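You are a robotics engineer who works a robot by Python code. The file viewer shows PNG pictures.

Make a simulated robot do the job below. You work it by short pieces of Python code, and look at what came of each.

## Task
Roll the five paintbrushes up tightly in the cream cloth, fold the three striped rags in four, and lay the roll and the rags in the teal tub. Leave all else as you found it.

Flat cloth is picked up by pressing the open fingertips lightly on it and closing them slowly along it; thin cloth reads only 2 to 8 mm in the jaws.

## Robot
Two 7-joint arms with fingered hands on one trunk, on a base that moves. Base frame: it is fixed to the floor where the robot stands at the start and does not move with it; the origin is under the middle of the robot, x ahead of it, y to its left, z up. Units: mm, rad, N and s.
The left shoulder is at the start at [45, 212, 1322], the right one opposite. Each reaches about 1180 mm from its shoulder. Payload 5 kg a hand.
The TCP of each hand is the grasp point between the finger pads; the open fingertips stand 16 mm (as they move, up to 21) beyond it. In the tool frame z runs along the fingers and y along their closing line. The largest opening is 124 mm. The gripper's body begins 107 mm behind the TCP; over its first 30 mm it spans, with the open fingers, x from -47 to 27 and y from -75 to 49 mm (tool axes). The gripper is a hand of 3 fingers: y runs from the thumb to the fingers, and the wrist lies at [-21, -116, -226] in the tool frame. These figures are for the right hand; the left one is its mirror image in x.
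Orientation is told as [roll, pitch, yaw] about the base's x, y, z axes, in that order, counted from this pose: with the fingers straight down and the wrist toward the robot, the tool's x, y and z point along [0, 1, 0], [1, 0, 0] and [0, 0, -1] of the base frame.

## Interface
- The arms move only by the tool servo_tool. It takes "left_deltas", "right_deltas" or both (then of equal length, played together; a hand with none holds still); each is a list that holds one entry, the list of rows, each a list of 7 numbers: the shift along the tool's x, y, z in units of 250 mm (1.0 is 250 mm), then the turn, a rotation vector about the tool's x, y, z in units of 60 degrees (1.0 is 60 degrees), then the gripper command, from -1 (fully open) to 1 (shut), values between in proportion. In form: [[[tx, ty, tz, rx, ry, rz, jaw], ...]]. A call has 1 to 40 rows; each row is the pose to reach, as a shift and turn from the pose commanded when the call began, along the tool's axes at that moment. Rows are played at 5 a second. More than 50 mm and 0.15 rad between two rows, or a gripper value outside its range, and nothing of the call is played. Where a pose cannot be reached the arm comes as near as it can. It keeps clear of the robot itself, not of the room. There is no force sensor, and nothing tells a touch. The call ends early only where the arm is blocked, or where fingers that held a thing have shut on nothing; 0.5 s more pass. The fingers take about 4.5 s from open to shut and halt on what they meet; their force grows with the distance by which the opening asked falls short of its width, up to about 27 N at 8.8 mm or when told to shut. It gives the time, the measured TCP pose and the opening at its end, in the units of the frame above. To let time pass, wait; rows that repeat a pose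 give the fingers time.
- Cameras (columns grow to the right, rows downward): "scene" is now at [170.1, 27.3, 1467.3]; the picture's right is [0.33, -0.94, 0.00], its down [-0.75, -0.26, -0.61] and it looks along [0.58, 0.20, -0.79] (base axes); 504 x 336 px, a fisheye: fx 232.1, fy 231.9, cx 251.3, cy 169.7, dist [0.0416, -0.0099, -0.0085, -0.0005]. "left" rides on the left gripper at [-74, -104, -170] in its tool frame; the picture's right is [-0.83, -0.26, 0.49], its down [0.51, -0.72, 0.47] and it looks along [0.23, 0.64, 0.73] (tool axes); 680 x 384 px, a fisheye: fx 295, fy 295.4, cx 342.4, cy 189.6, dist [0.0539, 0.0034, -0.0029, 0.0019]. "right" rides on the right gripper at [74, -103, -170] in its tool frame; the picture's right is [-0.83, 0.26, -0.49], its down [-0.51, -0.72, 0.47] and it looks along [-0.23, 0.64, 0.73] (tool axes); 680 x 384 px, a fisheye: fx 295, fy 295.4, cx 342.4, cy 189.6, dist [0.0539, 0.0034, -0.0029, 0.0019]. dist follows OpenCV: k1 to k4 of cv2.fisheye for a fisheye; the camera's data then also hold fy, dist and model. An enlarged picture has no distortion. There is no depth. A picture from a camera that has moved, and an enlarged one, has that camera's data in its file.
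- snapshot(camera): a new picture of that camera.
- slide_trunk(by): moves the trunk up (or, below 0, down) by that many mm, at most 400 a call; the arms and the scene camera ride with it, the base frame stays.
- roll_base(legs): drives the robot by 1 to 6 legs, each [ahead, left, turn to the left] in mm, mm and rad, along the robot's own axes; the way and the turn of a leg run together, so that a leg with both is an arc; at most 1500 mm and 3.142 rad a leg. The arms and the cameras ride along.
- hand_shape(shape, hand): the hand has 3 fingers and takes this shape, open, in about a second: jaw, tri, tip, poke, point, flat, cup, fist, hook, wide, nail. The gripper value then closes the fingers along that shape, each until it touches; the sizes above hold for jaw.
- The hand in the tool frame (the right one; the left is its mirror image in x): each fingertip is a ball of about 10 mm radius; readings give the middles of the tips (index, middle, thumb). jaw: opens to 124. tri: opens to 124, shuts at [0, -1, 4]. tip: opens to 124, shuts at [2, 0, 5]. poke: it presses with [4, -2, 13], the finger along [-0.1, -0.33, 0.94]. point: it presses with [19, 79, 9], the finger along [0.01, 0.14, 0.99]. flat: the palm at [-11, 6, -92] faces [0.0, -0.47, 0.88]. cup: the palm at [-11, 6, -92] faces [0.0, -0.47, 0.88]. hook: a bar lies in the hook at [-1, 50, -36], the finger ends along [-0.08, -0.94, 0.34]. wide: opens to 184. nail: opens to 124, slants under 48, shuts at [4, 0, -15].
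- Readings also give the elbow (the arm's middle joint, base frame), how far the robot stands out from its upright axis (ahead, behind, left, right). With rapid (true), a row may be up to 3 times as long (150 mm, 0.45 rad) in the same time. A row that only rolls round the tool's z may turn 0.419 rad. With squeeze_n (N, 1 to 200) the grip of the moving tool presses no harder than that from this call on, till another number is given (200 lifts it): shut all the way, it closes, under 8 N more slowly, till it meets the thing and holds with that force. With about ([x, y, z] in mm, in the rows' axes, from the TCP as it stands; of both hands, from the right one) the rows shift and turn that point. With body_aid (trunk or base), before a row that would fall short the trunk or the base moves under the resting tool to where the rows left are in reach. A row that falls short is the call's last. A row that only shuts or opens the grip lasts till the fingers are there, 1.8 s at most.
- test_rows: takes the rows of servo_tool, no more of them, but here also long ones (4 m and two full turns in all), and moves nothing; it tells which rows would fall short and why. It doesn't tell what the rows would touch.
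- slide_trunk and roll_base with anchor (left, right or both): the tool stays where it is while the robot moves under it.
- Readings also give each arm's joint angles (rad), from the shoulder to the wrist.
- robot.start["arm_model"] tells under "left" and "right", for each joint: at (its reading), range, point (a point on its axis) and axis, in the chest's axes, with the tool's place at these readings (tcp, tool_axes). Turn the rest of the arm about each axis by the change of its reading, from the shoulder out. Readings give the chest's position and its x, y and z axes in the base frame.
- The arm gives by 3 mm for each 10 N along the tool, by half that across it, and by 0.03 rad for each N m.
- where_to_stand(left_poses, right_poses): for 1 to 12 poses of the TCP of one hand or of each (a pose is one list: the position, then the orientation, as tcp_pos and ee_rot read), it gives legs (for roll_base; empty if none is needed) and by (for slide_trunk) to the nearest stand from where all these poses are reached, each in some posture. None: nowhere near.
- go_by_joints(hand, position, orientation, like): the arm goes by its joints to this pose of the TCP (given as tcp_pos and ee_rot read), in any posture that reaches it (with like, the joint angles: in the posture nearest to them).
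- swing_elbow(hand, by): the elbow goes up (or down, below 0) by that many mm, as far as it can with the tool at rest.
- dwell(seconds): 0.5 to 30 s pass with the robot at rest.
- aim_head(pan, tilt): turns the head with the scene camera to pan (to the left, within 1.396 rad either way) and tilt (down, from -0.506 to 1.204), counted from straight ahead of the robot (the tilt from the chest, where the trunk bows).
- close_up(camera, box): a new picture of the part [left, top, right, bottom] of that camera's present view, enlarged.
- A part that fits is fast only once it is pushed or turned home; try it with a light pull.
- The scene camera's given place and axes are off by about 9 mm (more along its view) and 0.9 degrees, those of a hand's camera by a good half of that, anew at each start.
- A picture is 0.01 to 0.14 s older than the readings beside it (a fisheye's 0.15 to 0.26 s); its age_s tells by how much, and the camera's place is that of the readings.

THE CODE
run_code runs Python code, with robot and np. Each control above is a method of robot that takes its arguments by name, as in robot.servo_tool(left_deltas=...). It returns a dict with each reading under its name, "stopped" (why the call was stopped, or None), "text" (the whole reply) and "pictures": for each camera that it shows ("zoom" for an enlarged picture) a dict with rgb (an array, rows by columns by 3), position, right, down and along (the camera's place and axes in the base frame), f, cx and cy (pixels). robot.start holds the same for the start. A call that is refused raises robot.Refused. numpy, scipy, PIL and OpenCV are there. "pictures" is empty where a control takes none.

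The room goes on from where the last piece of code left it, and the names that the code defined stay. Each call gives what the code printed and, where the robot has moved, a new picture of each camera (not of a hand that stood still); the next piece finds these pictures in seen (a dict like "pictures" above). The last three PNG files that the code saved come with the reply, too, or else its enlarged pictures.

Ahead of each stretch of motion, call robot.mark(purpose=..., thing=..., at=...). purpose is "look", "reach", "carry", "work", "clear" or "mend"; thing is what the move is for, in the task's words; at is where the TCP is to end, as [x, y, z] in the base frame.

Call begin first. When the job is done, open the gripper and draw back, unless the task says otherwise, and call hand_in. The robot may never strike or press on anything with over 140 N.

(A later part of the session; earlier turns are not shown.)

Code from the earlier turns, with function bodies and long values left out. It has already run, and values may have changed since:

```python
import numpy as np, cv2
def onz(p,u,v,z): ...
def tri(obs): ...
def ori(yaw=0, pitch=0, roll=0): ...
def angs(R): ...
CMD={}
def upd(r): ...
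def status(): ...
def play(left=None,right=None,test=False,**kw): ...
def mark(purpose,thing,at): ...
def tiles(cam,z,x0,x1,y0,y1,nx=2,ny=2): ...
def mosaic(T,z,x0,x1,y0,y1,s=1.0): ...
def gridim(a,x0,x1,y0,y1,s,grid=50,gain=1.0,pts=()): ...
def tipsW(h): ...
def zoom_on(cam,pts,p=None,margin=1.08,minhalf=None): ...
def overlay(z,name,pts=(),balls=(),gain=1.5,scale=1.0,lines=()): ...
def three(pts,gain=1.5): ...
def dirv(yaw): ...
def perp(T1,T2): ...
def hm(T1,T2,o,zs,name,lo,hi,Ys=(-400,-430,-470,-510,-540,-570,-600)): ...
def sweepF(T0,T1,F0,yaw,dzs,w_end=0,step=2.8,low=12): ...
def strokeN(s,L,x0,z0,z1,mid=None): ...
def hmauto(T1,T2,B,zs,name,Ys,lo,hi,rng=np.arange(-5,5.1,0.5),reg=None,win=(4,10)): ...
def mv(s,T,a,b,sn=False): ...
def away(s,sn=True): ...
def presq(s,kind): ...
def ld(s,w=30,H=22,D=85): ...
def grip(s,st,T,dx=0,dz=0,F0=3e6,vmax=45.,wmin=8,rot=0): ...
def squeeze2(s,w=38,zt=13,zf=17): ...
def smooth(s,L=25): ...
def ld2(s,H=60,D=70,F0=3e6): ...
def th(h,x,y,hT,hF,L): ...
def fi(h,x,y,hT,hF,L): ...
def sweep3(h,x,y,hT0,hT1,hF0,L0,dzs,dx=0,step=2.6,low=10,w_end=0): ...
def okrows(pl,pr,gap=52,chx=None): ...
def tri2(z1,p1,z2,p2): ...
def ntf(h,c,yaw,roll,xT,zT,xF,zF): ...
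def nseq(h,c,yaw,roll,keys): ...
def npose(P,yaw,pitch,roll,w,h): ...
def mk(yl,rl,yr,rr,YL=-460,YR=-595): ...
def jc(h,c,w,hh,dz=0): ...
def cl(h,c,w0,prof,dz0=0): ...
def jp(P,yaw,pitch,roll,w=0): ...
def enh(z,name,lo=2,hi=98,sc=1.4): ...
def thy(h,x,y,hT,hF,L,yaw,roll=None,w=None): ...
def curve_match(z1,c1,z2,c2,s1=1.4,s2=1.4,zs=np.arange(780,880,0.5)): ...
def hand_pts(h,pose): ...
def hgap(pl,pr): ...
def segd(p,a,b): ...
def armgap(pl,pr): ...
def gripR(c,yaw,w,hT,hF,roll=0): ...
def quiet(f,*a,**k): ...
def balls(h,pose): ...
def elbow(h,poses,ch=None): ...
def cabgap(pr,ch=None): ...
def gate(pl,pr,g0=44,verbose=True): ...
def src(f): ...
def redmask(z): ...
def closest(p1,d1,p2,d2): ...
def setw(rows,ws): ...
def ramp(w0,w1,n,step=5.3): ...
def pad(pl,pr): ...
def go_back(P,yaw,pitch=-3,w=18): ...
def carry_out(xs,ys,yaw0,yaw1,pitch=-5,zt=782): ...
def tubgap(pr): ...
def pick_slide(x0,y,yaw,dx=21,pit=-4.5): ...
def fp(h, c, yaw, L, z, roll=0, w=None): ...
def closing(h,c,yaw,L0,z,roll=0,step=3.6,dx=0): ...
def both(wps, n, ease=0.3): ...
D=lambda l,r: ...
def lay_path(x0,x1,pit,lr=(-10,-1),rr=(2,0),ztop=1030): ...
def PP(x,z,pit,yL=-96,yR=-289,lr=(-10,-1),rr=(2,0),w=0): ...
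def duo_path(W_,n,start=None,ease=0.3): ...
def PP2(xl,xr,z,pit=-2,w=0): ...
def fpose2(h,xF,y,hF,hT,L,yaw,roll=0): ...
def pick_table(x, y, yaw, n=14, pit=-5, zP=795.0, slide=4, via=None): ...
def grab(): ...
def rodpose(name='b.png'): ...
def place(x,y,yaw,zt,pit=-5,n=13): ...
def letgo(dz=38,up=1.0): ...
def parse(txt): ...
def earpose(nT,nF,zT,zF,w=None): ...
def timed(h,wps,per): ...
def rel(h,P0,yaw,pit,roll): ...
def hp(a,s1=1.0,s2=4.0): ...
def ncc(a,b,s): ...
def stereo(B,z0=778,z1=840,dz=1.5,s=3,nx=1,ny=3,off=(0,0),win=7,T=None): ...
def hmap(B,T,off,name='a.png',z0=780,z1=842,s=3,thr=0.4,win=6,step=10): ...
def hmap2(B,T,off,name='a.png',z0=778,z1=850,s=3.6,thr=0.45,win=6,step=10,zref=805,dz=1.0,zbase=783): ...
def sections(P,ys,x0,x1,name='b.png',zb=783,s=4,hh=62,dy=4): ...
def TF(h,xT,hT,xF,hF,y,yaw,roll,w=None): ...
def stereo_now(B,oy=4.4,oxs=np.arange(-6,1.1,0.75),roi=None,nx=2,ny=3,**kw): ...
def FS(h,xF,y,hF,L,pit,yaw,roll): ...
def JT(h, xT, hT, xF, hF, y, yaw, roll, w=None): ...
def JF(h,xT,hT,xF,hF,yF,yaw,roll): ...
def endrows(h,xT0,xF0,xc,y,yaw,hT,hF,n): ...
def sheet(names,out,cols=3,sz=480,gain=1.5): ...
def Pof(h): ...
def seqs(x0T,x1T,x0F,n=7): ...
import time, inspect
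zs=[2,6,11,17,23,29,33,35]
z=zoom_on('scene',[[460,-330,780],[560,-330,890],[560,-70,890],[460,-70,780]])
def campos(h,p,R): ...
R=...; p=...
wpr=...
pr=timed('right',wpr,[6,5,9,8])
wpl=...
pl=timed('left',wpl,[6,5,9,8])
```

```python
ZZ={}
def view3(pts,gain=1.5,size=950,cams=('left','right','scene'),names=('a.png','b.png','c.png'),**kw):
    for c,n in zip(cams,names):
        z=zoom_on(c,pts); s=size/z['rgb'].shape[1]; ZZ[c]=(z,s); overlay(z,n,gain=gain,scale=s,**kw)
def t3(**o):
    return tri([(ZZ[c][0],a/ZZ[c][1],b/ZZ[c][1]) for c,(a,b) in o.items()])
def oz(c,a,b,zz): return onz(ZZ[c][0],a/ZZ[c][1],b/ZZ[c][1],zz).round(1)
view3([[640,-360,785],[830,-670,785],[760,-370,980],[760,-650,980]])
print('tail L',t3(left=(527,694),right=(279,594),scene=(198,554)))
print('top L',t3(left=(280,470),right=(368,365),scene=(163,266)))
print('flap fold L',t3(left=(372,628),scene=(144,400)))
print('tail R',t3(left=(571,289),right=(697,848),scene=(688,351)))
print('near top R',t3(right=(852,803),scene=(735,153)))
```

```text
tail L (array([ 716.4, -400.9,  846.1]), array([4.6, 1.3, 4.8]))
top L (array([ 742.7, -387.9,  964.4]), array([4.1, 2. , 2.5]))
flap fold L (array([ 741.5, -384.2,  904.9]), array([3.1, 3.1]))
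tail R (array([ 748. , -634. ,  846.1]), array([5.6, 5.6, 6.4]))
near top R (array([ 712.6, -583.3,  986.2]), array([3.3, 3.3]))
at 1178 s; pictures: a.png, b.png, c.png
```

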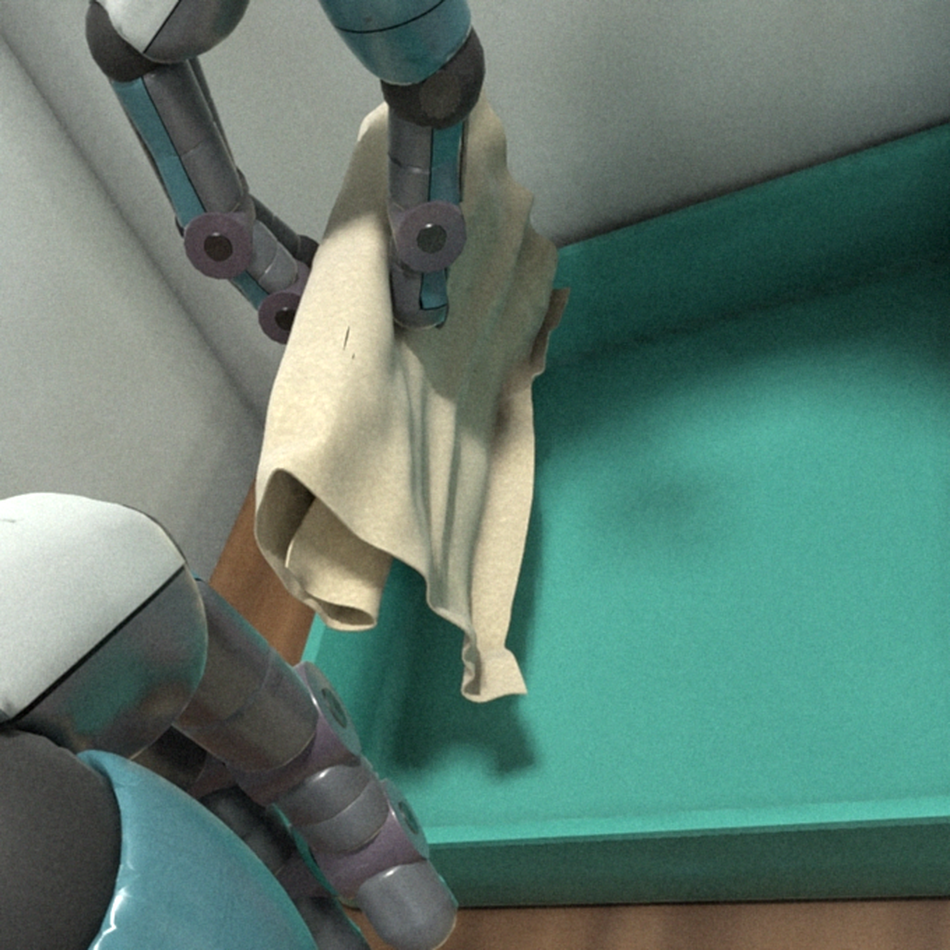

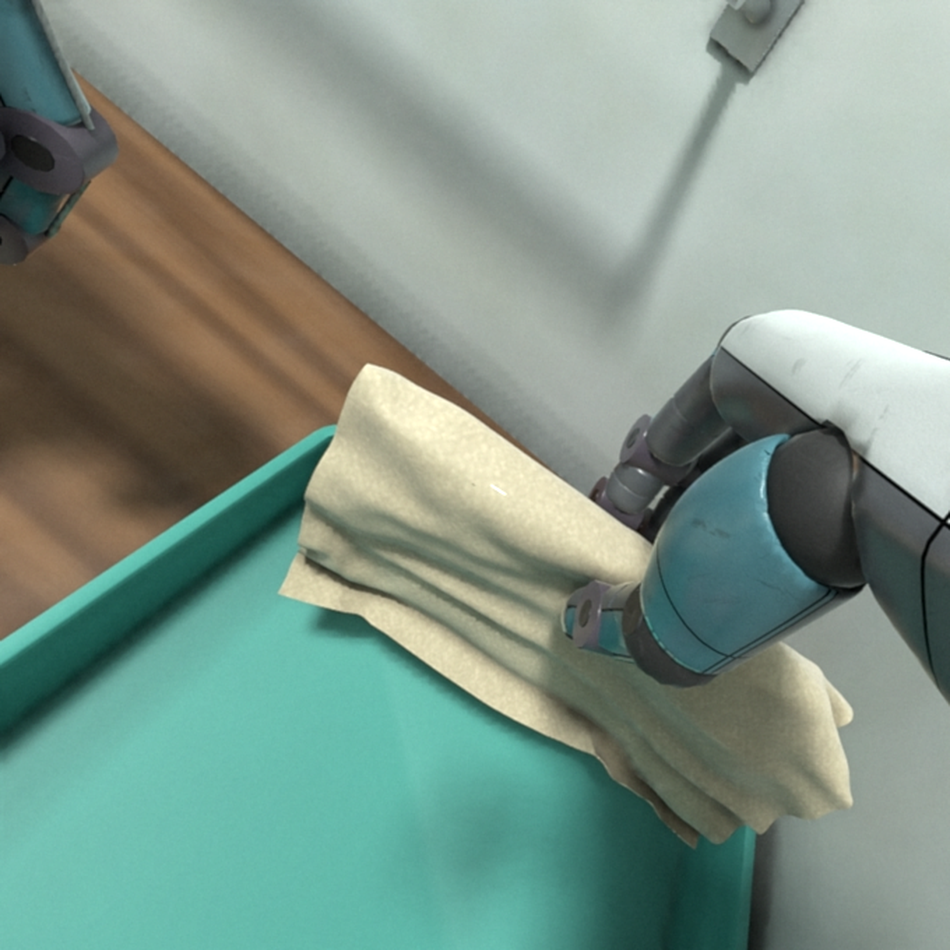

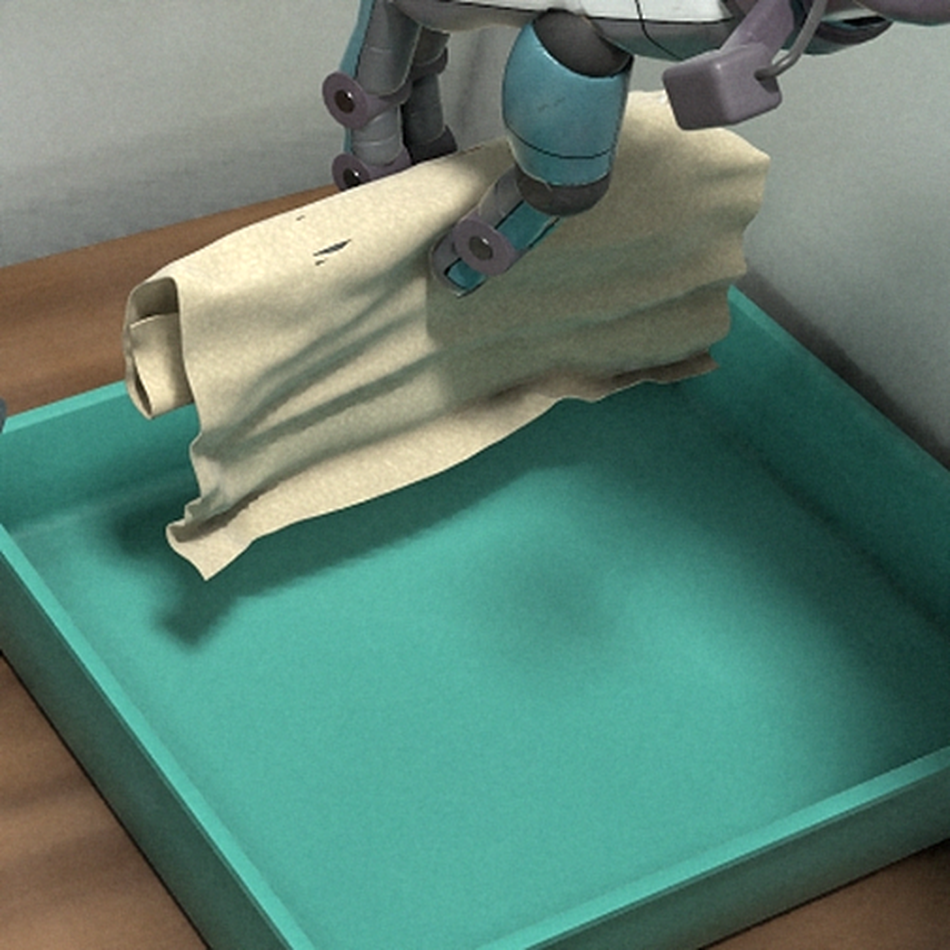

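```python
print('tail L',t3(left=(527,694),right=(279,594),scene=(207,580)))
print('top L',t3(left=(280,470),right=(368,365),scene=(171,278)))
print('flap fold L',t3(left=(372,628),scene=(151,419)))
print('tail R',t3(left=(571,289),right=(697,848),scene=(720,368)))
print('near top R',t3(right=(852,803),scene=(770,160)))
print('tail mid',t3(right=(596,755),scene=(565,398)))
print('floor far-left',oz('scene',10,535,787),'right floor edge',oz('scene',765,455,787),oz('scene',940,610,787),oz('left',600,345,787),oz('left',940,258,787))
print('left rim inner',oz('left',440,829,838),oz('left',940,797,838))
```

```text
tail L (array([ 715.5, -401.9,  841.2]), array([1.5, 2.5, 1. ]))
top L (array([ 741.3, -388.4,  963.6]), array([2.5, 3.5, 1.3]))
flap fold L (array([ 745.1, -389.7,  895.6]), array([0.1, 0.1]))
tail R (array([ 752.3, -648.5,  833.7]), array([2.5, 3.1, 1.3]))
near top R (array([ 776.9, -666.7,  914.7]), array([2.4, 2.4]))
tail mid (array([ 755.8, -575.7,  837.8]), array([2.1, 2.1]))
floor far-left [ 806.4 -371.3  787. ] right floor edge [ 741.  -674.1  787. ] [ 647.4 -683.1  787. ] [ 753.  -668.9  787. ] [ 595.3 -676.8  787. ]
left rim inner [ 735.2 -348.7  838. ] [ 582.8 -360.7  838. ]
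at 1178 s; pictures: none, as the robot has not moved
```

```python
def TP(P,yaw,pitch,roll=0,w=0,off=(-2.0,-3.0,4.5)):
    R=ori(yaw,pitch,roll); return (np.array(P,float)-R@np.array(off),R,w)
print('pinch now',(CMD['right'][0]+CMD['right'][1]@np.array([-2,-3,4.5])).round(1))
wp=[TP((772,-505,892),12,-14),TP((745,-507,874),12,-14),TP((705,-510,850),12,-10),TP((672,-513,826),12,-5),TP((655,-515,808),12,0)]
pr=timed('right',wp,[5,3,4,4,4])
gate([tuple(CMD['left'])],pr); print(tubgap(pr))
print(np.round([np.r_[q[0]] for q in pr]))
```

```text
pinch now [ 758.3 -506.5  940.1]
left err 0.0 margin [1.19, 0.75, 0.65, 0.91, 1.69, 1.39, 2.31] elbowY 280.0 wristY -126.0 max dw 0.0
right err 0.2 margin [1.84, 1.16, 2.04, 1.01, 1.76, 1.06, 2.74] elbowY -567.0 wristY -561.0 max dw 0.0
camgap 281 | hgap 175 arm 279 cab 250 -> True
140
[[ 766. -503.  934.]
 [ 772. -503.  924.]
 [ 775. -503.  914.]
 [ 776. -502.  905.]
 [ 773. -503.  897.]
 [ 767. -503.  890.]
 [ 757. -504.  885.]
 [ 746. -505.  879.]
 [ 736. -505.  873.]
 [ 726. -506.  867.]
 [ 716. -507.  861.]
 [ 707. -508.  855.]
 [ 698. -508.  849.]
 [ 689. -509.  842.]
 [ 681. -510.  836.]
 [ 674. -511.  831.]
 [ 669. -511.  826.]
 [ 664. -512.  821.]
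 [ 661. -512.  817.]
 [ 658. -512.  812.]]
at 1178 s; pictures: none, as the robot has not moved
```

```python
mark('carry','roll of paintbrushes',[658,-512,812])
r=play(None,pr,squeeze_n=10)
status(); print(tipsW('right'))
time.sleep(1.0)
BOX=[[610,-380,785],[790,-380,785],[790,-660,785],[610,-660,785],[660,-500,860]]
view3(BOX,gain=1.7)
```

```text
left W [ 669.8 -243.7  936.3] ypr [-56.7   0.2  -4.8] w 39.9 | cmd-meas [ 0.2 -1.3 -1.3] [-0.3  0.  -0.3] elbow [ 551.  279. 1314.] q [1.78, 0.35, -1.91, 1.6, 1.17, -0.63, 0.7]
right W [ 658.  -512.1  815.9] ypr [12.1 -0.1 -0.2] w 6.1 | cmd-meas [-0.5 -0.4 -3.4] [ 0.1  0.1 -0.1] elbow [ 107. -567. 1067.] q [0.7, 0.87, -0.52, 1.49, 1.04, -0.92, -0.15]
t 1182.2 stopped None trunk [-528.0, 35.0]
[[ 669.1 -500.9  810.5]
 [ 669.7 -524.5  809.5]
 [ 641.  -515.   813.2]]
at 1185 s; pictures: scene, right, a.png, b.png, c.png
```

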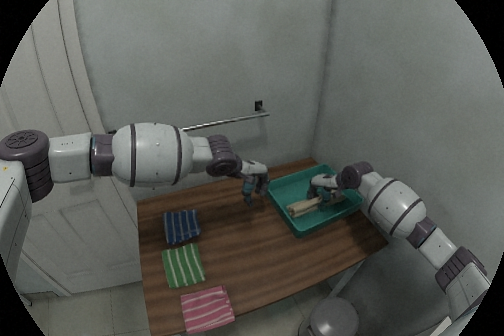

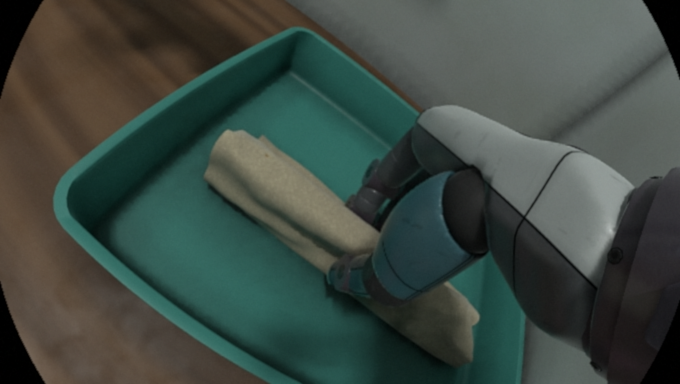

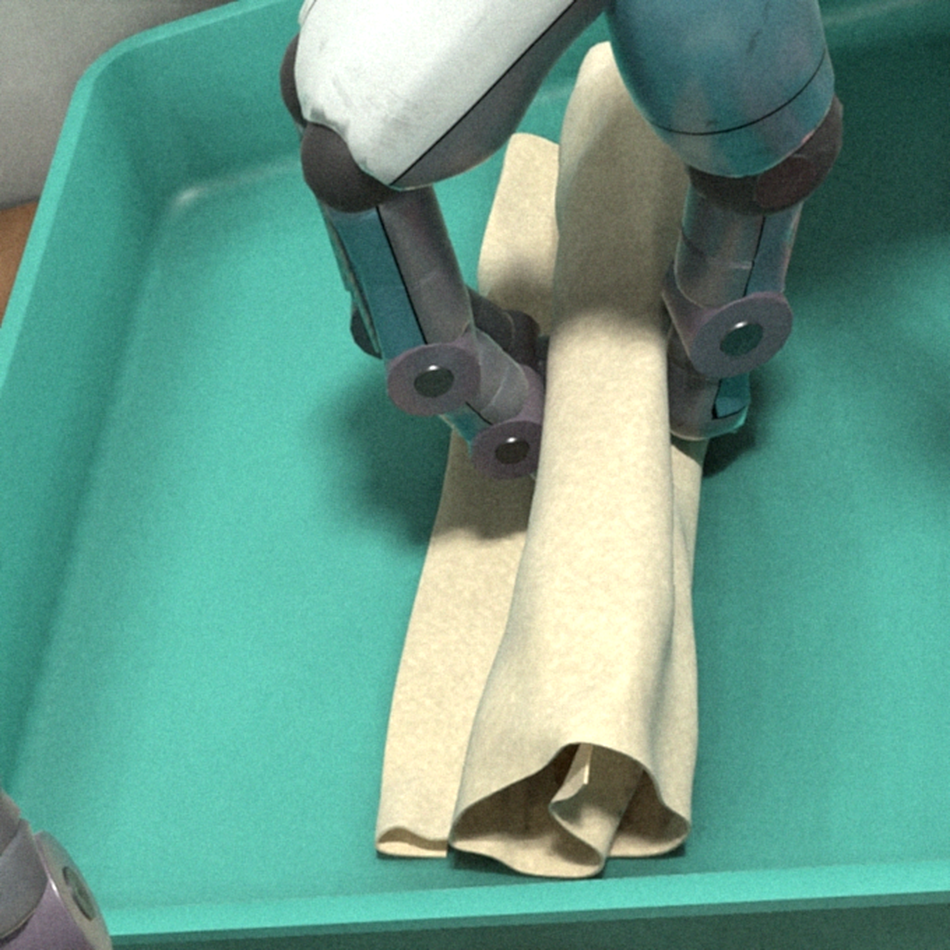

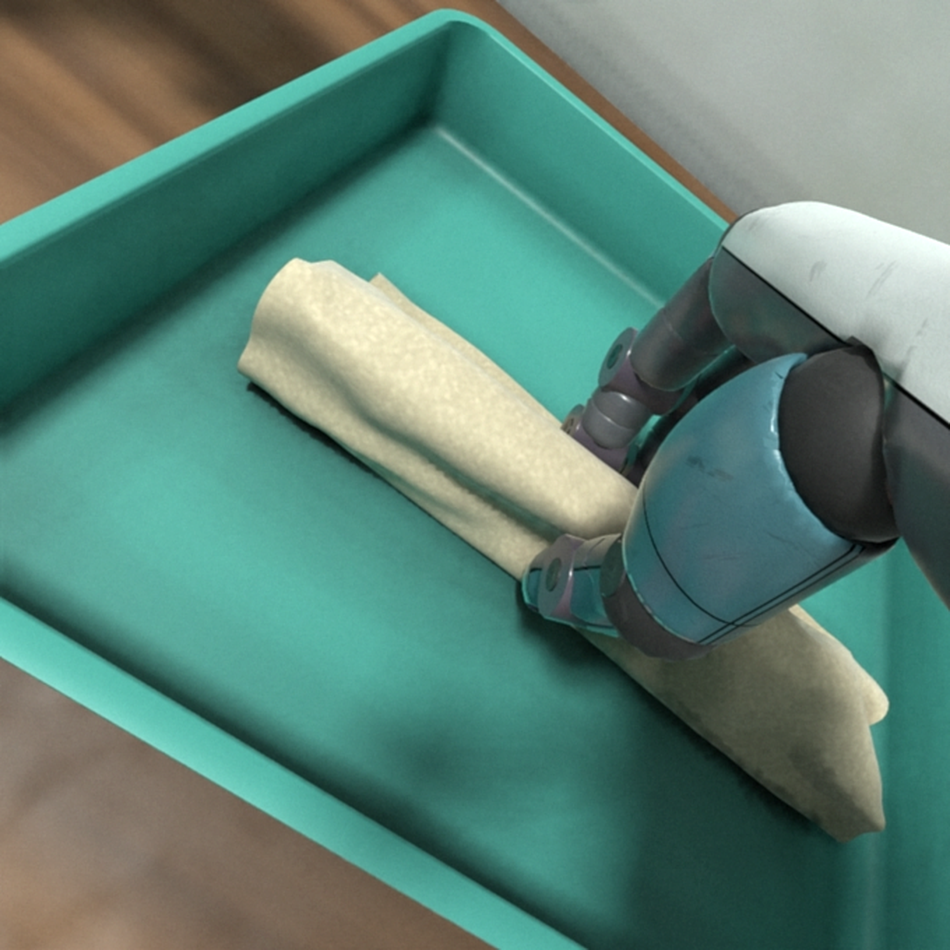

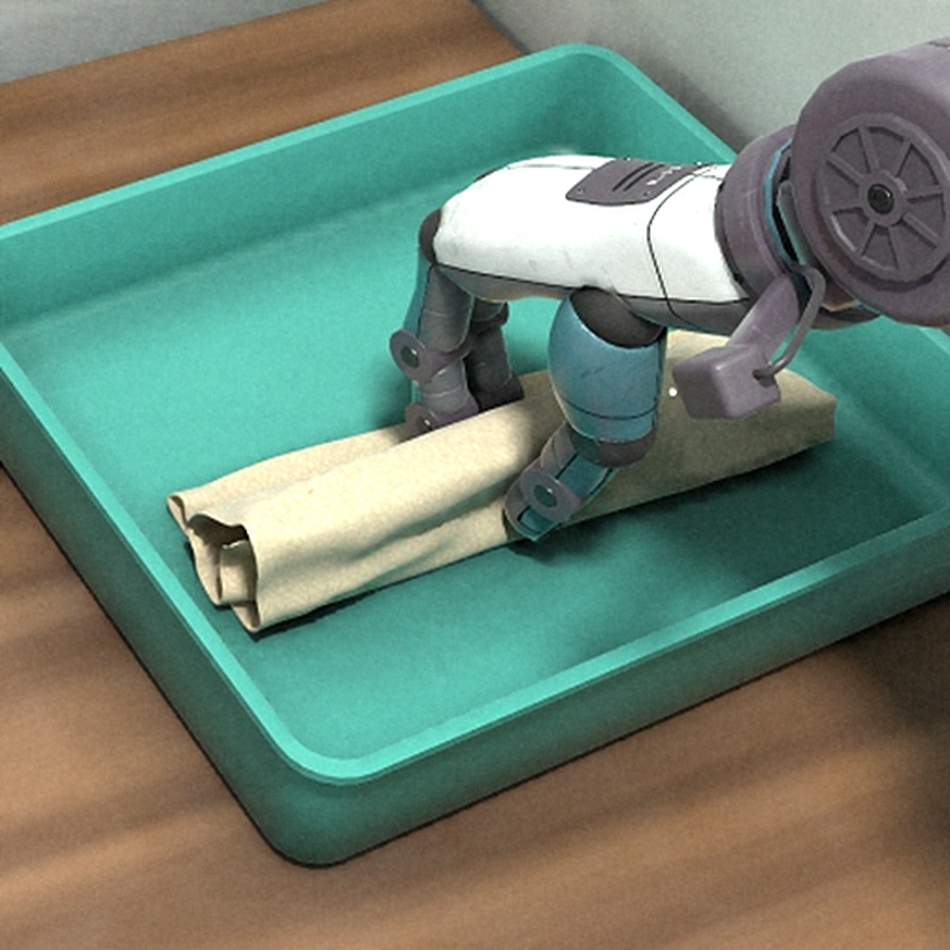

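```python
r=robot.dwell(seconds=0.5); upd(r); status(); print(tipsW('right'))
view3([[625,-390,785],[705,-390,785],[660,-400,840],[660,-430,800]],gain=1.9,cams=('left','scene'),names=('a.png','b.png'))
z=zoom_on('left',[[610,-515,785],[720,-515,785],[660,-500,860]]);overlay(z,'c.png',balls=tipsW('right'),gain=1.8,scale=1.3)
```

```text
left W [ 669.9 -244.2  937. ] ypr [-56.7   0.2  -4.8] w 39.9 | cmd-meas [ 0.1 -0.8 -2. ] [-0.3  0.  -0.3] elbow [ 551.  279. 1314.] q [1.78, 0.35, -1.91, 1.61, 1.17, -0.63, 0.7]
right W [ 658.  -512.1  814.7] ypr [12.1  0.  -0.1] w 5.2 | cmd-meas [-0.5 -0.4 -2.2] [ 0.1  0.  -0.1] elbow [ 107. -567. 1066.] q [0.7, 0.86, -0.52, 1.49, 1.04, -0.92, -0.15]
t 1189.0 stopped None trunk [-528.0, 35.0]
[[ 669.8 -500.4  810.7]
 [ 670.6 -525.6  808.7]
 [ 639.8 -515.5  811.6]]
at 1189 s; pictures: scene, a.png, b.png, c.png
```

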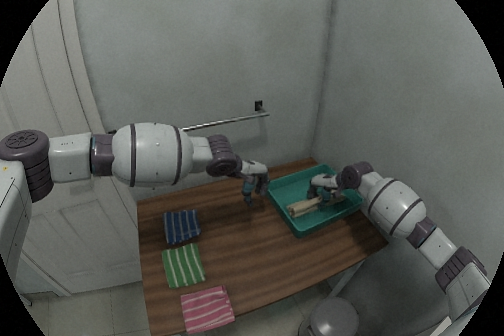

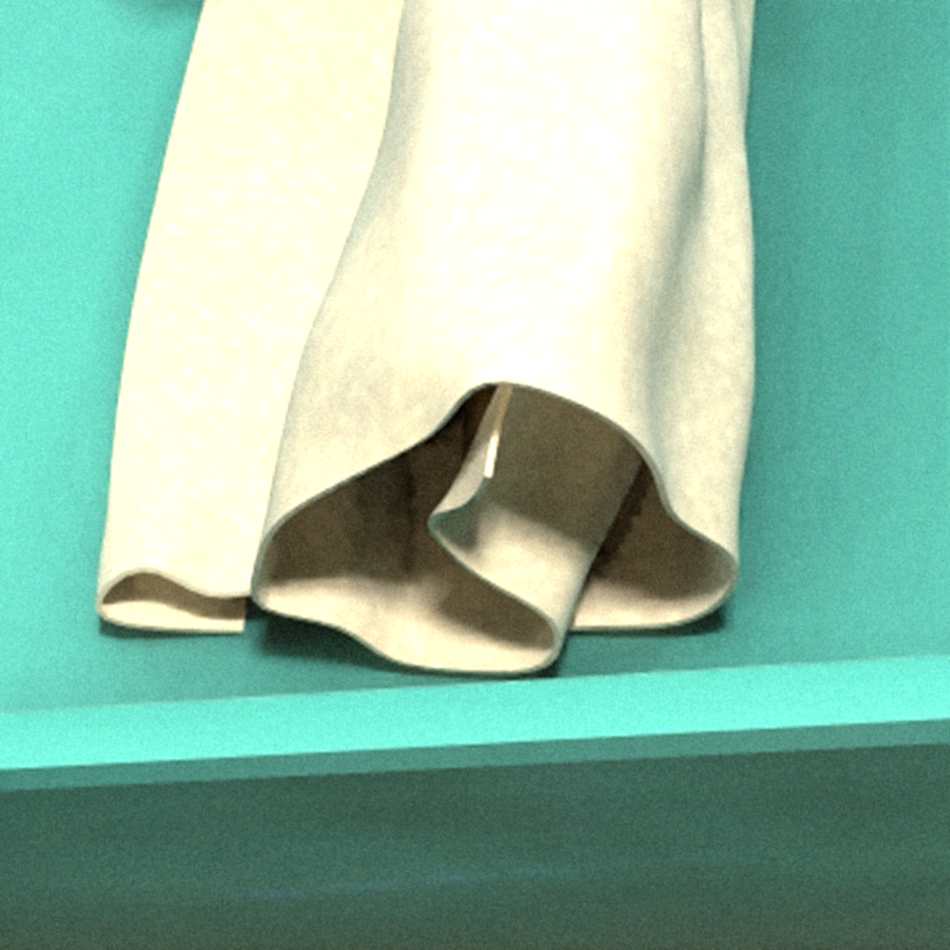

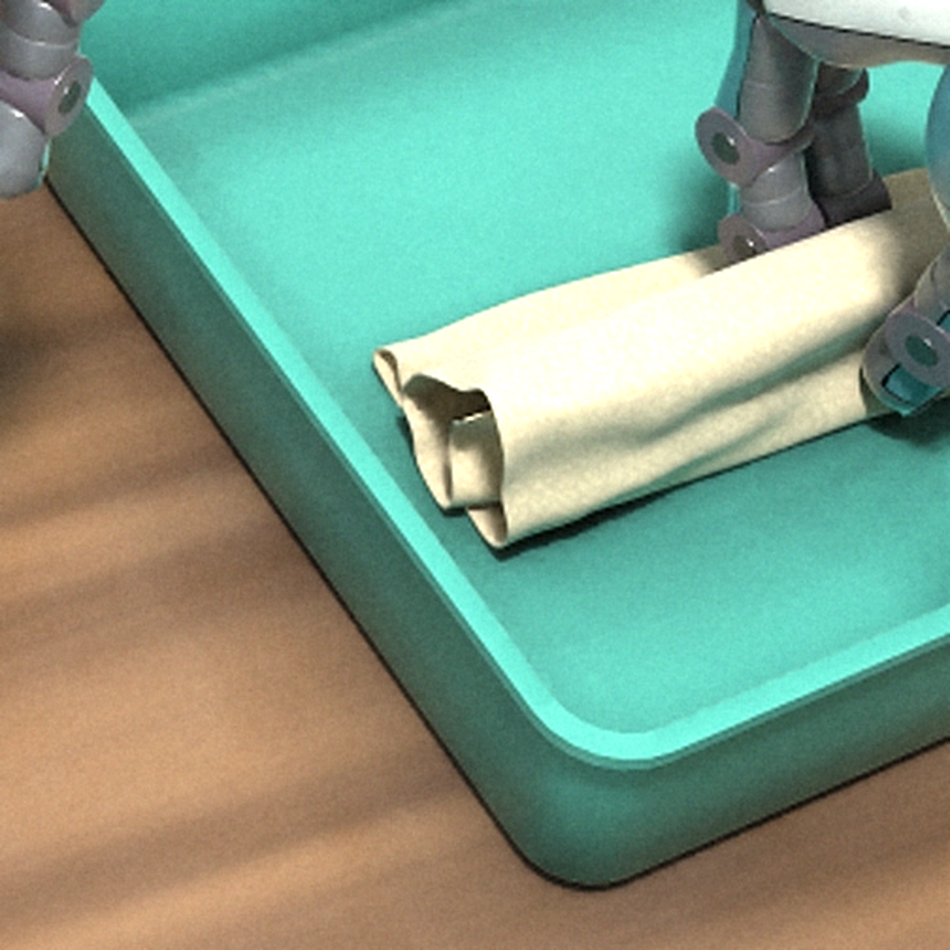

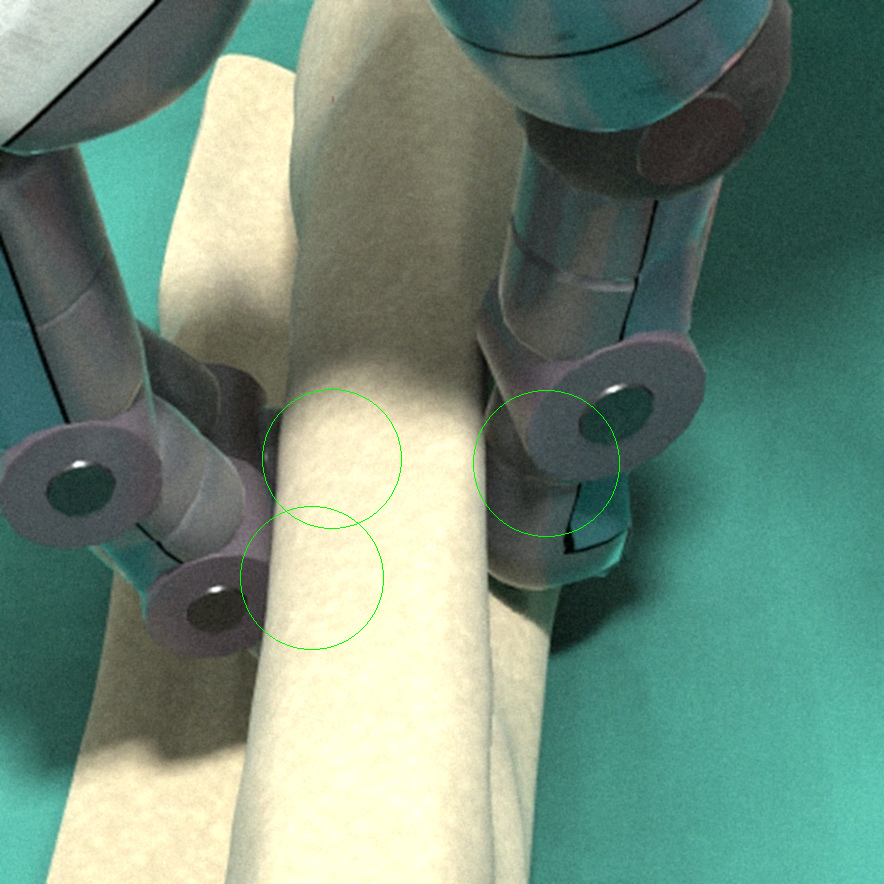

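```python
q=JT('right',642,31,670,29,-515.5,12,0); print(q[0].round(1),angs(q[1]),q[2], balls('right',q))
print('cmd',CMD['right'][0].round(1), balls('right',(CMD['right'][0],CMD['right'][1],6)))
seq=[(642,31.5,671,29.5,12),(642,32,675,29.5,11),(642,32,680,29,10),(642.5,32,685.5,28.5,9),(643,32,691,28,8),(643,32,695,27.5,7),(643,32,697,27.5,6.5)]
pr=[JT('right',a,b,c,d,-515.5,yw,0) for a,b,c,d,yw in seq]
for q in pr: print(q[0].round(1),np.round(angs(q[1]),1),round(q[2],1))
gate([tuple(CMD['left'])],pr)
```

```text
[ 656.3 -515.4  817. ] [12.  4.  0.] 8.695319284800476 [[ 668.1 -503.7  811.3]
 [ 673.8 -528.1  811.2]
 [ 641.6 -518.6  814.3]]
cmd [ 657.5 -512.4  812.5] [[ 668.4 -500.9  807.9]
 [ 674.1 -525.3  807.9]
 [ 644.3 -515.2  808.9]]
[ 656.8 -515.4  817.5] [12.   3.9 -0. ] 9.7
[ 658.8 -515.4  817.7] [11.   4.3  0. ] 13.7
[ 661.3 -515.4  817.5] [10.   4.4  0. ] 18.7
[ 664.3 -515.4  817.2] [9.  4.6 0. ] 23.7
[ 667.4 -515.4  817. ] [8.  4.7 0. ] 28.6
[ 669.4 -515.5  816.7] [7.  4.9 0. ] 32.6
[ 670.4 -515.5  816.7] [ 6.5  4.7 -0. ] 34.5
left err 0.0 margin [1.19, 0.76, 0.66, 0.91, 1.69, 1.39, 2.31] elbowY 280.0 wristY -126.0 max dw 0.0
right err 0.0 margin [1.9, 1.23, 2.02, 1.05, 1.83, 0.98, 2.85] elbowY -566.0 wristY -557.0 max dw 9.7
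camgap 287 | hgap 185 arm 274 cab 264 -> True
at 1189 s; pictures: none, as the robot has not moved
```

```python
mark('work','roll of paintbrushes',[670,-512,817])
pr=[JT('right',a,b,c,d,-512.3,yw,0) for a,b,c,d,yw in seq]
r=play(None,pr,squeeze_n=10)
status(); print(tipsW('right'))
time.sleep(1.5)
BOX=[[620,-380,785],[740,-380,785],[740,-660,785],[620,-660,785],[660,-500,860]]
view3(BOX,gain=1.7)
```

```text
left W [ 670.3 -244.5  937.2] ypr [-56.7   0.2  -4.8] w 39.8 | cmd-meas [-0.3 -0.5 -2.2] [-0.3  0.  -0.3] elbow [ 552.  280. 1314.] q [1.79, 0.35, -1.91, 1.61, 1.17, -0.63, 0.7]
right W [ 670.5 -511.7  816.8] ypr [6.3 4.8 0.2] w 31.9 | cmd-meas [-0.1 -0.6 -0.1] [-0.2 -0.1  0.2] elbow [ 134. -560. 1068.] q [0.78, 0.83, -0.56, 1.45, 0.95, -1.02, -0.01]
t 1191.1 stopped None trunk [-528.0, 35.0]
[[ 696.3 -500.   809.1]
 [ 698.9 -524.6  809.8]
 [ 642.5 -515.2  815.2]]
at 1192 s; pictures: scene, right, a.png, b.png, c.png
```

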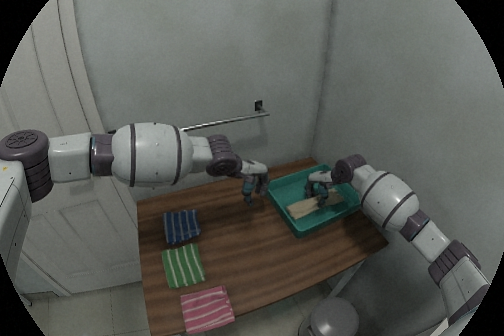

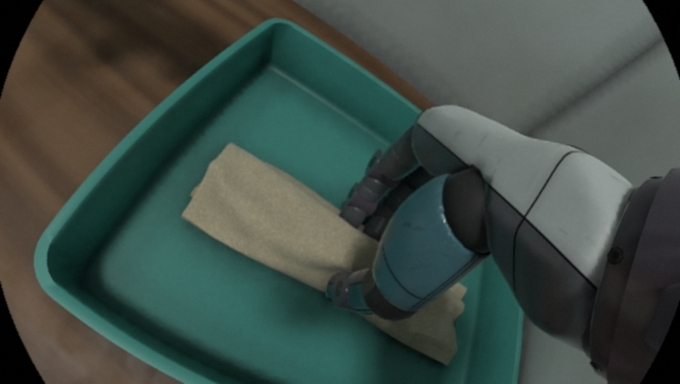

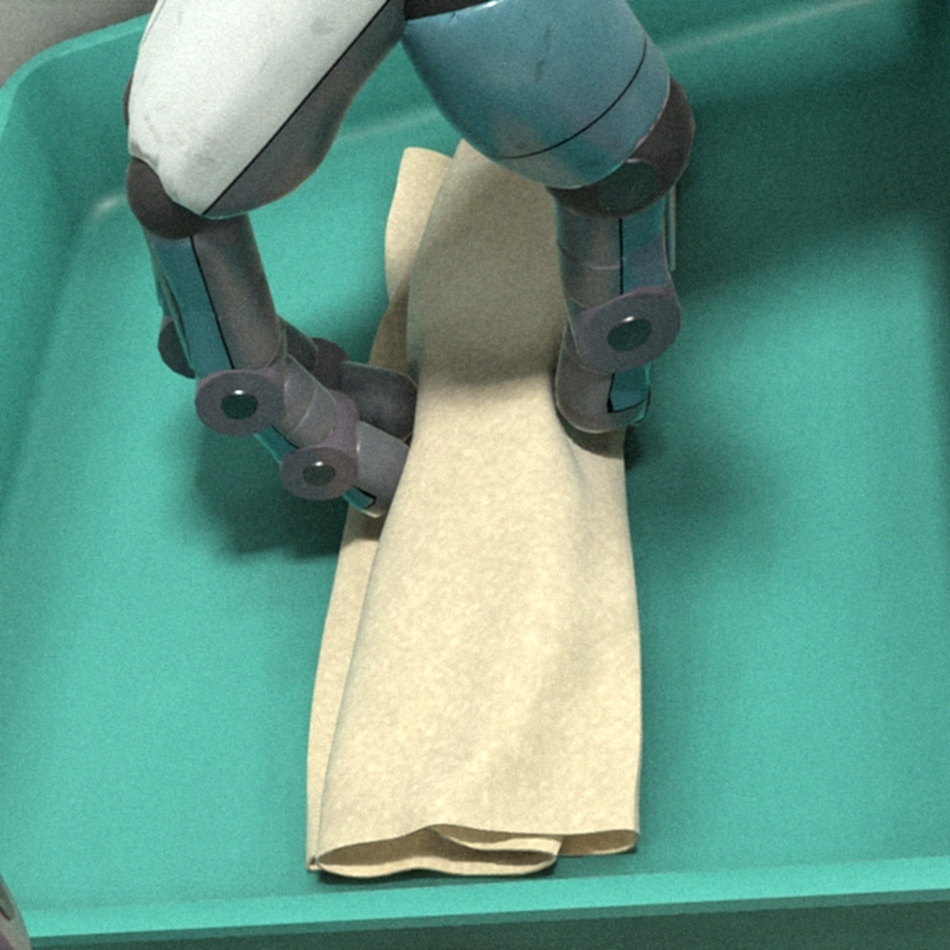

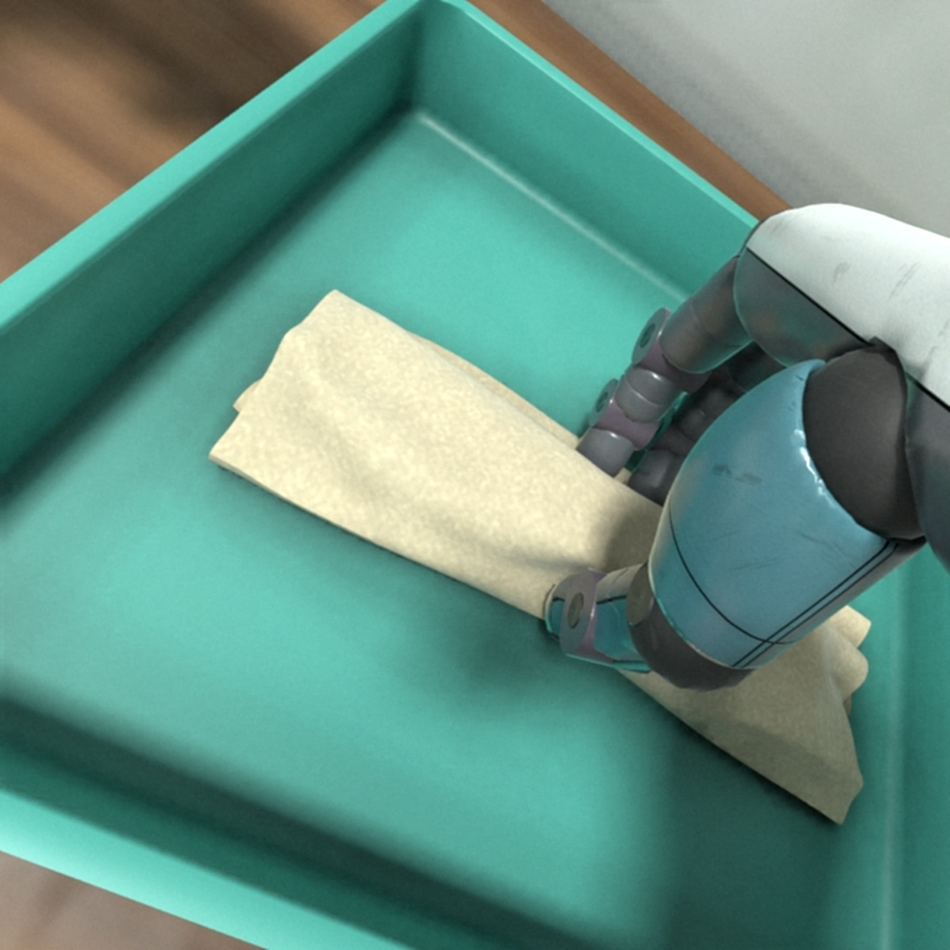

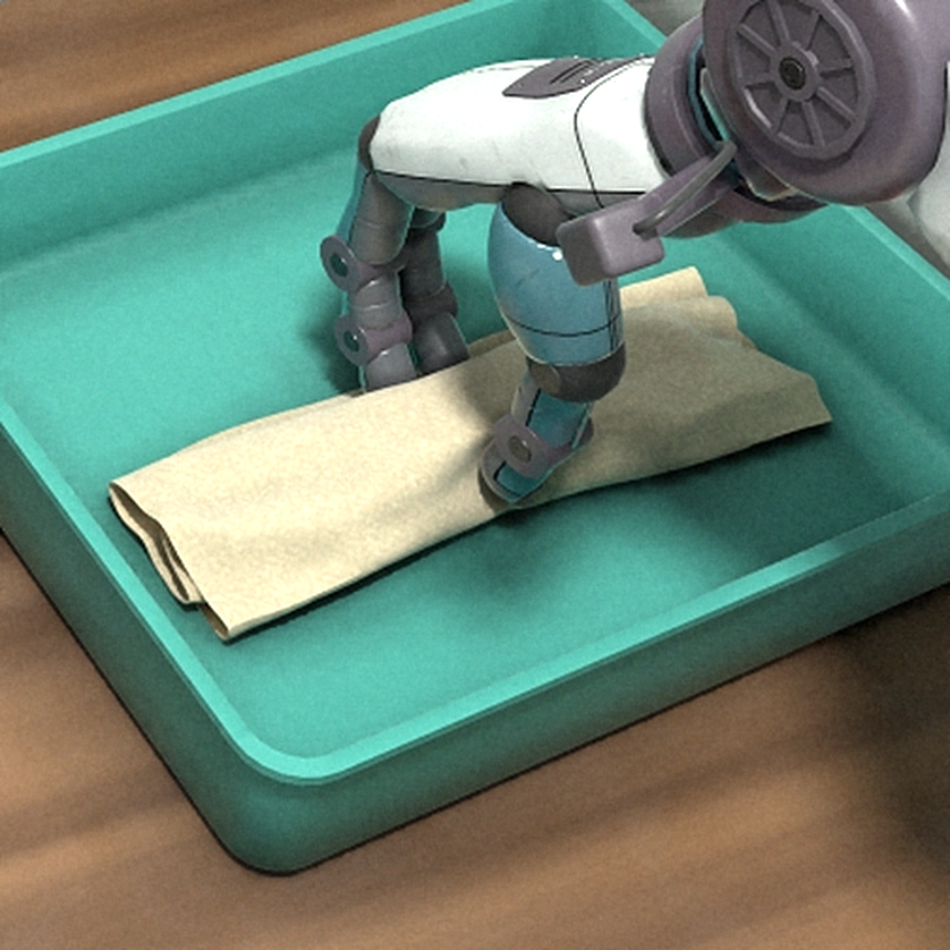

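```python
B=(610,740,-670,-370)
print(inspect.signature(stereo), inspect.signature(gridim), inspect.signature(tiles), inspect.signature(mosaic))
T,Pc=stereo_now(B,oy=4.2,oxs=np.arange(-4.5,0.6,0.5),s=3.2)
sections(Pc,[-395,-415,-435,-455,-475,-490,-590,-630],610,740)
z=zoom_on('left',[[620,-390,785],[710,-390,785],[660,-400,820],[660,-430,800]]);overlay(z,'c.png',gain=1.6,scale=1.3)
```

```text
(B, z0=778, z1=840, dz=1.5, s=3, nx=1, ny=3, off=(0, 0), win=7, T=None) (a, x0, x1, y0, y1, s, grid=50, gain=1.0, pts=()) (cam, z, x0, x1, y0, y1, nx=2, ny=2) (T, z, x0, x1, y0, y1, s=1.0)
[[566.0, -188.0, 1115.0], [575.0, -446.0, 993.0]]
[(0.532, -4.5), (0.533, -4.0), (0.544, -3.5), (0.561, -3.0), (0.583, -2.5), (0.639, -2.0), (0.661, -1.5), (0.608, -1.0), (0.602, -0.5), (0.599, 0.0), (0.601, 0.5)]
at 1192 s; pictures: a.png, b.png, c.png
```

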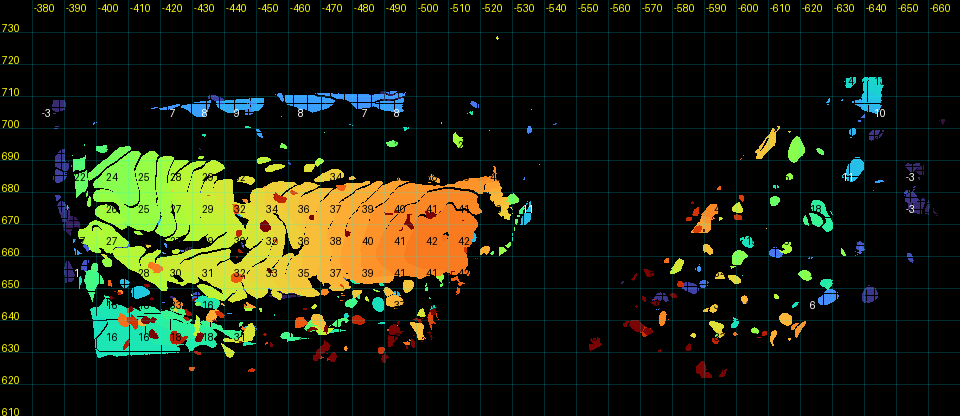

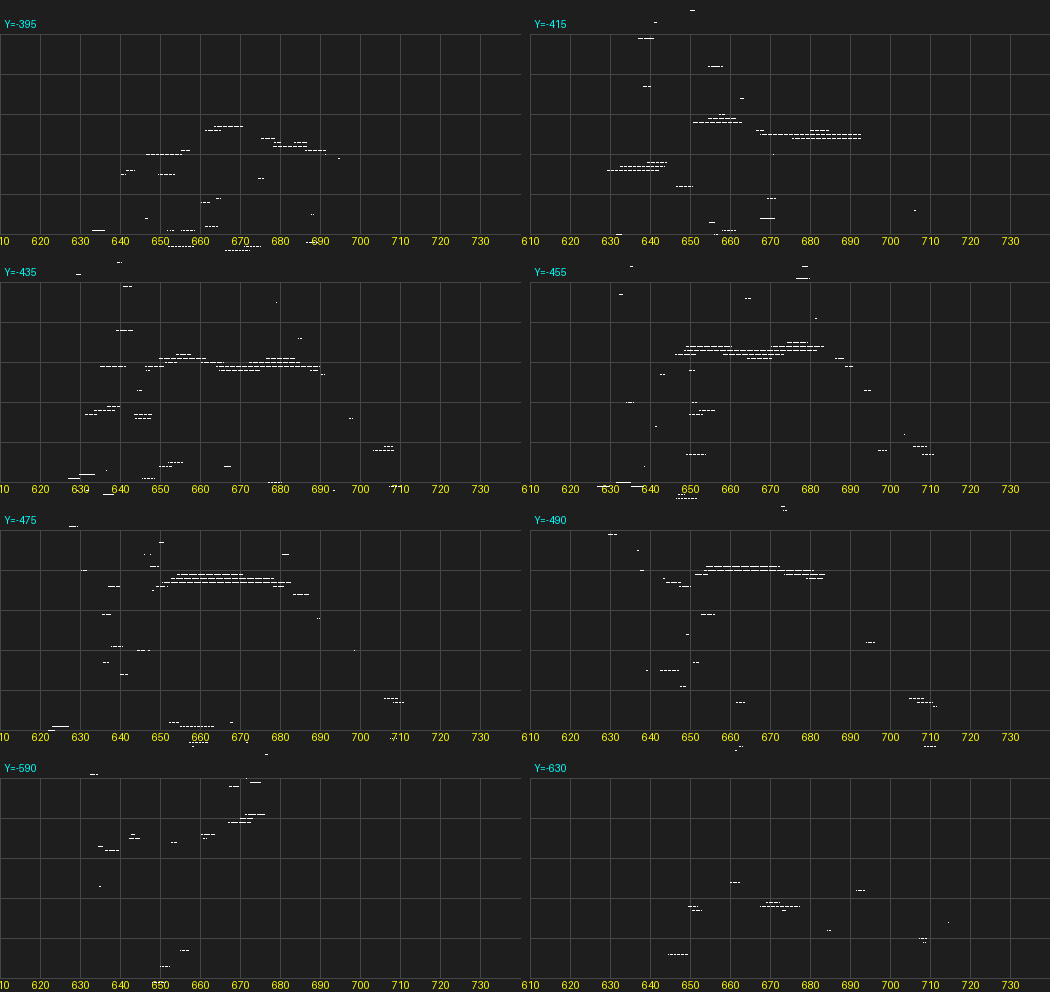

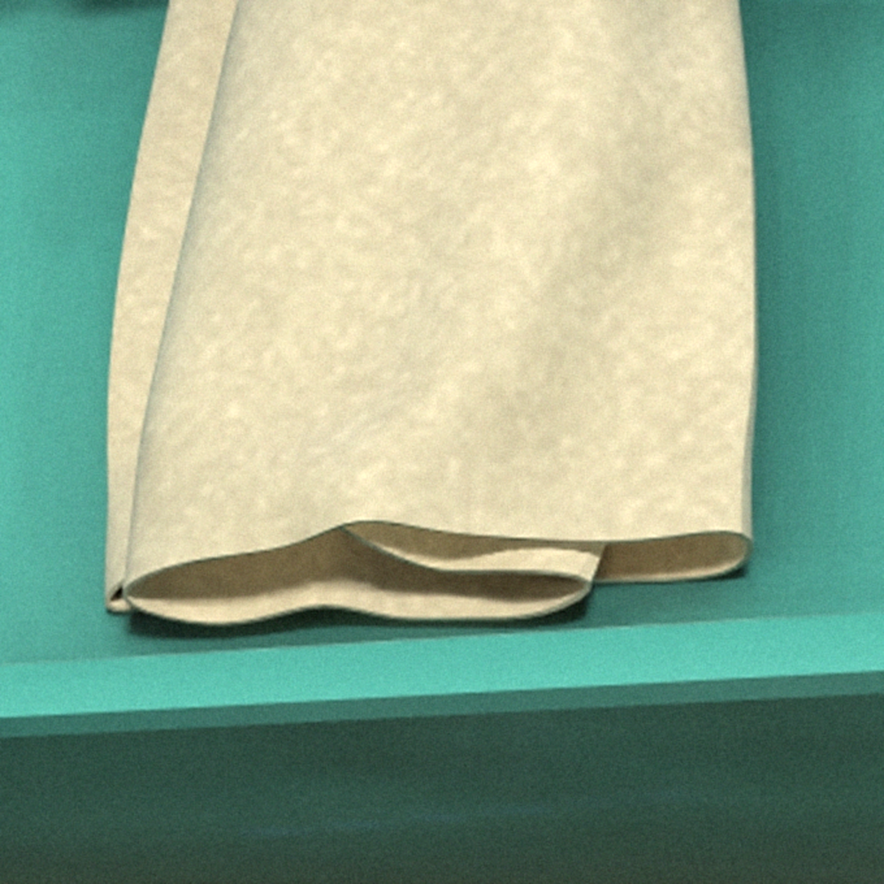

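```python
import shutil, os, sys, importlib
print([(c,shutil.which(c)) for c in ('gcc','cc','g++','clang','tcc','rustc')], os.cpu_count(), sys.version)
for m in ('numba','cffi','cython','scipy','cv2'):
    print(m, importlib.util.find_spec(m) is not None)
print(os.listdir('.'))
print(Sim, [k for k in vars(Sim)])
```

```text
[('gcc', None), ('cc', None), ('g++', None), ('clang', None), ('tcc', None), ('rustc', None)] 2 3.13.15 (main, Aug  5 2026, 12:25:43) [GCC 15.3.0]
numba False
cffi False
cython False
scipy True
cv2 True
['start_scene.png', 'now.json', '.link', 's0.png', 'tips_scene.png', 'lib3.py', 'rail.png', '.new', 'a.png', 'lib4.py', 'tl.png', 'sim.py', '.mark', 'sq.py', 'zw.png', 'c.png', 's.png', 'scene.png', 'top2.png', '.shown', 'lib6.py', 'start_right.png', 'top_left.png', 'top1.png', 'hz.png', 'cv.png', 'tips_left.png', 'lib.py', 'z4.png', 'lib2.py', 'printed.txt', 'top_right.png', 'z5.png', '__pycache__', 'lib5.py', 'tr.png', 'start_left.png', 'simw.py', 'pics', 'tips_right.png', 'sim.png', 'top0.png', 'zs.png', 'top_scene.png', 'b.png']
<class 'Sim'> ['__module__', '__firstlineno__', '__init__', 'cand', 'step', 'run', 'setf', 'snap', 'br', 'draw', '__static_attributes__', '__dict__', '__weakref__', '__doc__', '__slotnames__']
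at 1192 s; pictures: none, as the robot has not moved
```

```python
open('g2.py','w').write('''
import numpy as np, copy
from simw import Sim
from scipy.spatial import ConvexHull
from PIL import Image, ImageDraw
PAR=[dict(mu_t=.5,mu_c=.5,mu_b=.5,mu_f=1.0,kb=.3),dict(mu_t=.8,mu_c=.8,mu_b=.8,mu_f=1.2,kb=.3),dict(mu_t=.5,mu_c=1.0,mu_b=.6,mu_f=1.2,kb=.6),dict(mu_t=.7,mu_c=.5,mu_b=.8,mu_f=1.5,kb=.15)]
def make(poly,br,balls,pars,N=44,rb=5.5,rf=300.):
    B=len(pars); g=lambda k:[p[k] for p in pars]
    s=Sim(B,N,np.zeros(5),mu_t=g('mu_t'),mu_c=g('mu_c'),mu_b=g('mu_b'),mu_f=g('mu_f'),kb=g('kb'),rb=rb,mb=10.)
    poly=np.array(poly,float); d=np.r_[0,np.cumsum(np.linalg.norm(np.diff(poly,axis=0),axis=1))]
    t=np.linspace(0,d[-1],N); P=np.stack([np.interp(t,d,poly[:,0]),np.interp(t,d,poly[:,1])],-1)
    s.h=np.linalg.norm(np.diff(P,axis=0),axis=1).mean(); s.L=d[-1]
    s.x[:,:N]=P; s.x[:,N:N+5]=br; s.x[:,N+5:]=balls; s.rf=rf
    return s
def metrics(s,x=None):
    x=s.x if x is None else x; out=[]
    for b in range(s.B):
        P=x[b,:s.N]; Bq=x[b,s.N:s.N+5]
        def wind(c):
            a=np.unwrap(np.arctan2(*(P-c).T[::-1])); return abs(a[-1]-a[0])/2/np.pi
        out.append((wind(Bq.mean(0)),min(wind(c) for c in Bq),np.ptp(P[:,0]),P[:,1].max(),ConvexHull(P).area,np.ptp(Bq[:,0])+11))
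    return np.array(out)
def go(s,wps,v=70.,snap=True):
    for w in wps:
        w=np.broadcast_to(np.asarray(w,float),(s.B,2,2)); d=np.linalg.norm(w-s.x[:,s.N+5:],axis=-1).max()
        s.run(max(d/v,0.02),w)
    if snap: s.snap()
''')
import importlib, g2; importlib.reload(g2)
O=40  # model X = W X + O
poly=[(655.5,26),(653,18),(646,11),(648,4),(686,4),(690.5,8),(685.5,21),(687,30),(682,37),(657,37),(652,31),(653,23),(649,17.5),(641,12),(637,6),(641,1.3),(690,1.3),(696,4),(708,4.5),(710,2.5),(707,1.3),(695,1.3)]
poly=[(655.8,25),(655,19),(647,12),(649,4),(686,4),(690.5,8),(685.5,21),(689,30),(684,37),(656,37),(651.5,31),(653.3,24),(652,19.5),(641,13),(637,6),(641,1.3),(706,1.3)]
poly=np.array(poly)+[O,0]
br=np.array([(655.5,11),(667,11),(659.5,30),(670.5,30.2),(681.5,30)])+[O,0]
s=g2.make(poly,br,np.array([(641,28),(697.5,23)])+[O,0],g2.PAR); print(s.L)
t0=time.time(); s.snap(); s.run(0.3); s.snap()
W=lambda *a: [np.array([(q[0]+O,q[1]),(q[2]+O,q[3])],float) for q in a]
g2.go(s,W((641,28,704,12))); 
g2.go(s,W((655,26,704,12))); g2.go(s,W((668,32,706,12)));g2.go(s,W((685,36,716,12)));g2.go(s,W((690,60,740,40)))
print(time.time()-t0); print(g2.metrics(s).round(2)); s.draw('a.png',sc=1.6,w=110)
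```

```text
239.56020974412763
4.155047178268433
[[  1.4   1.1  73.2  26.5 166.5  55.1]
 [  1.4   1.1  72.9  26.5 165.7  53.8]
 [  1.4   1.3  66.8  26.5 157.   44.2]
 [  1.4   1.3  68.4  26.8 155.8  47.7]]
at 1192 s; pictures: a.png
```

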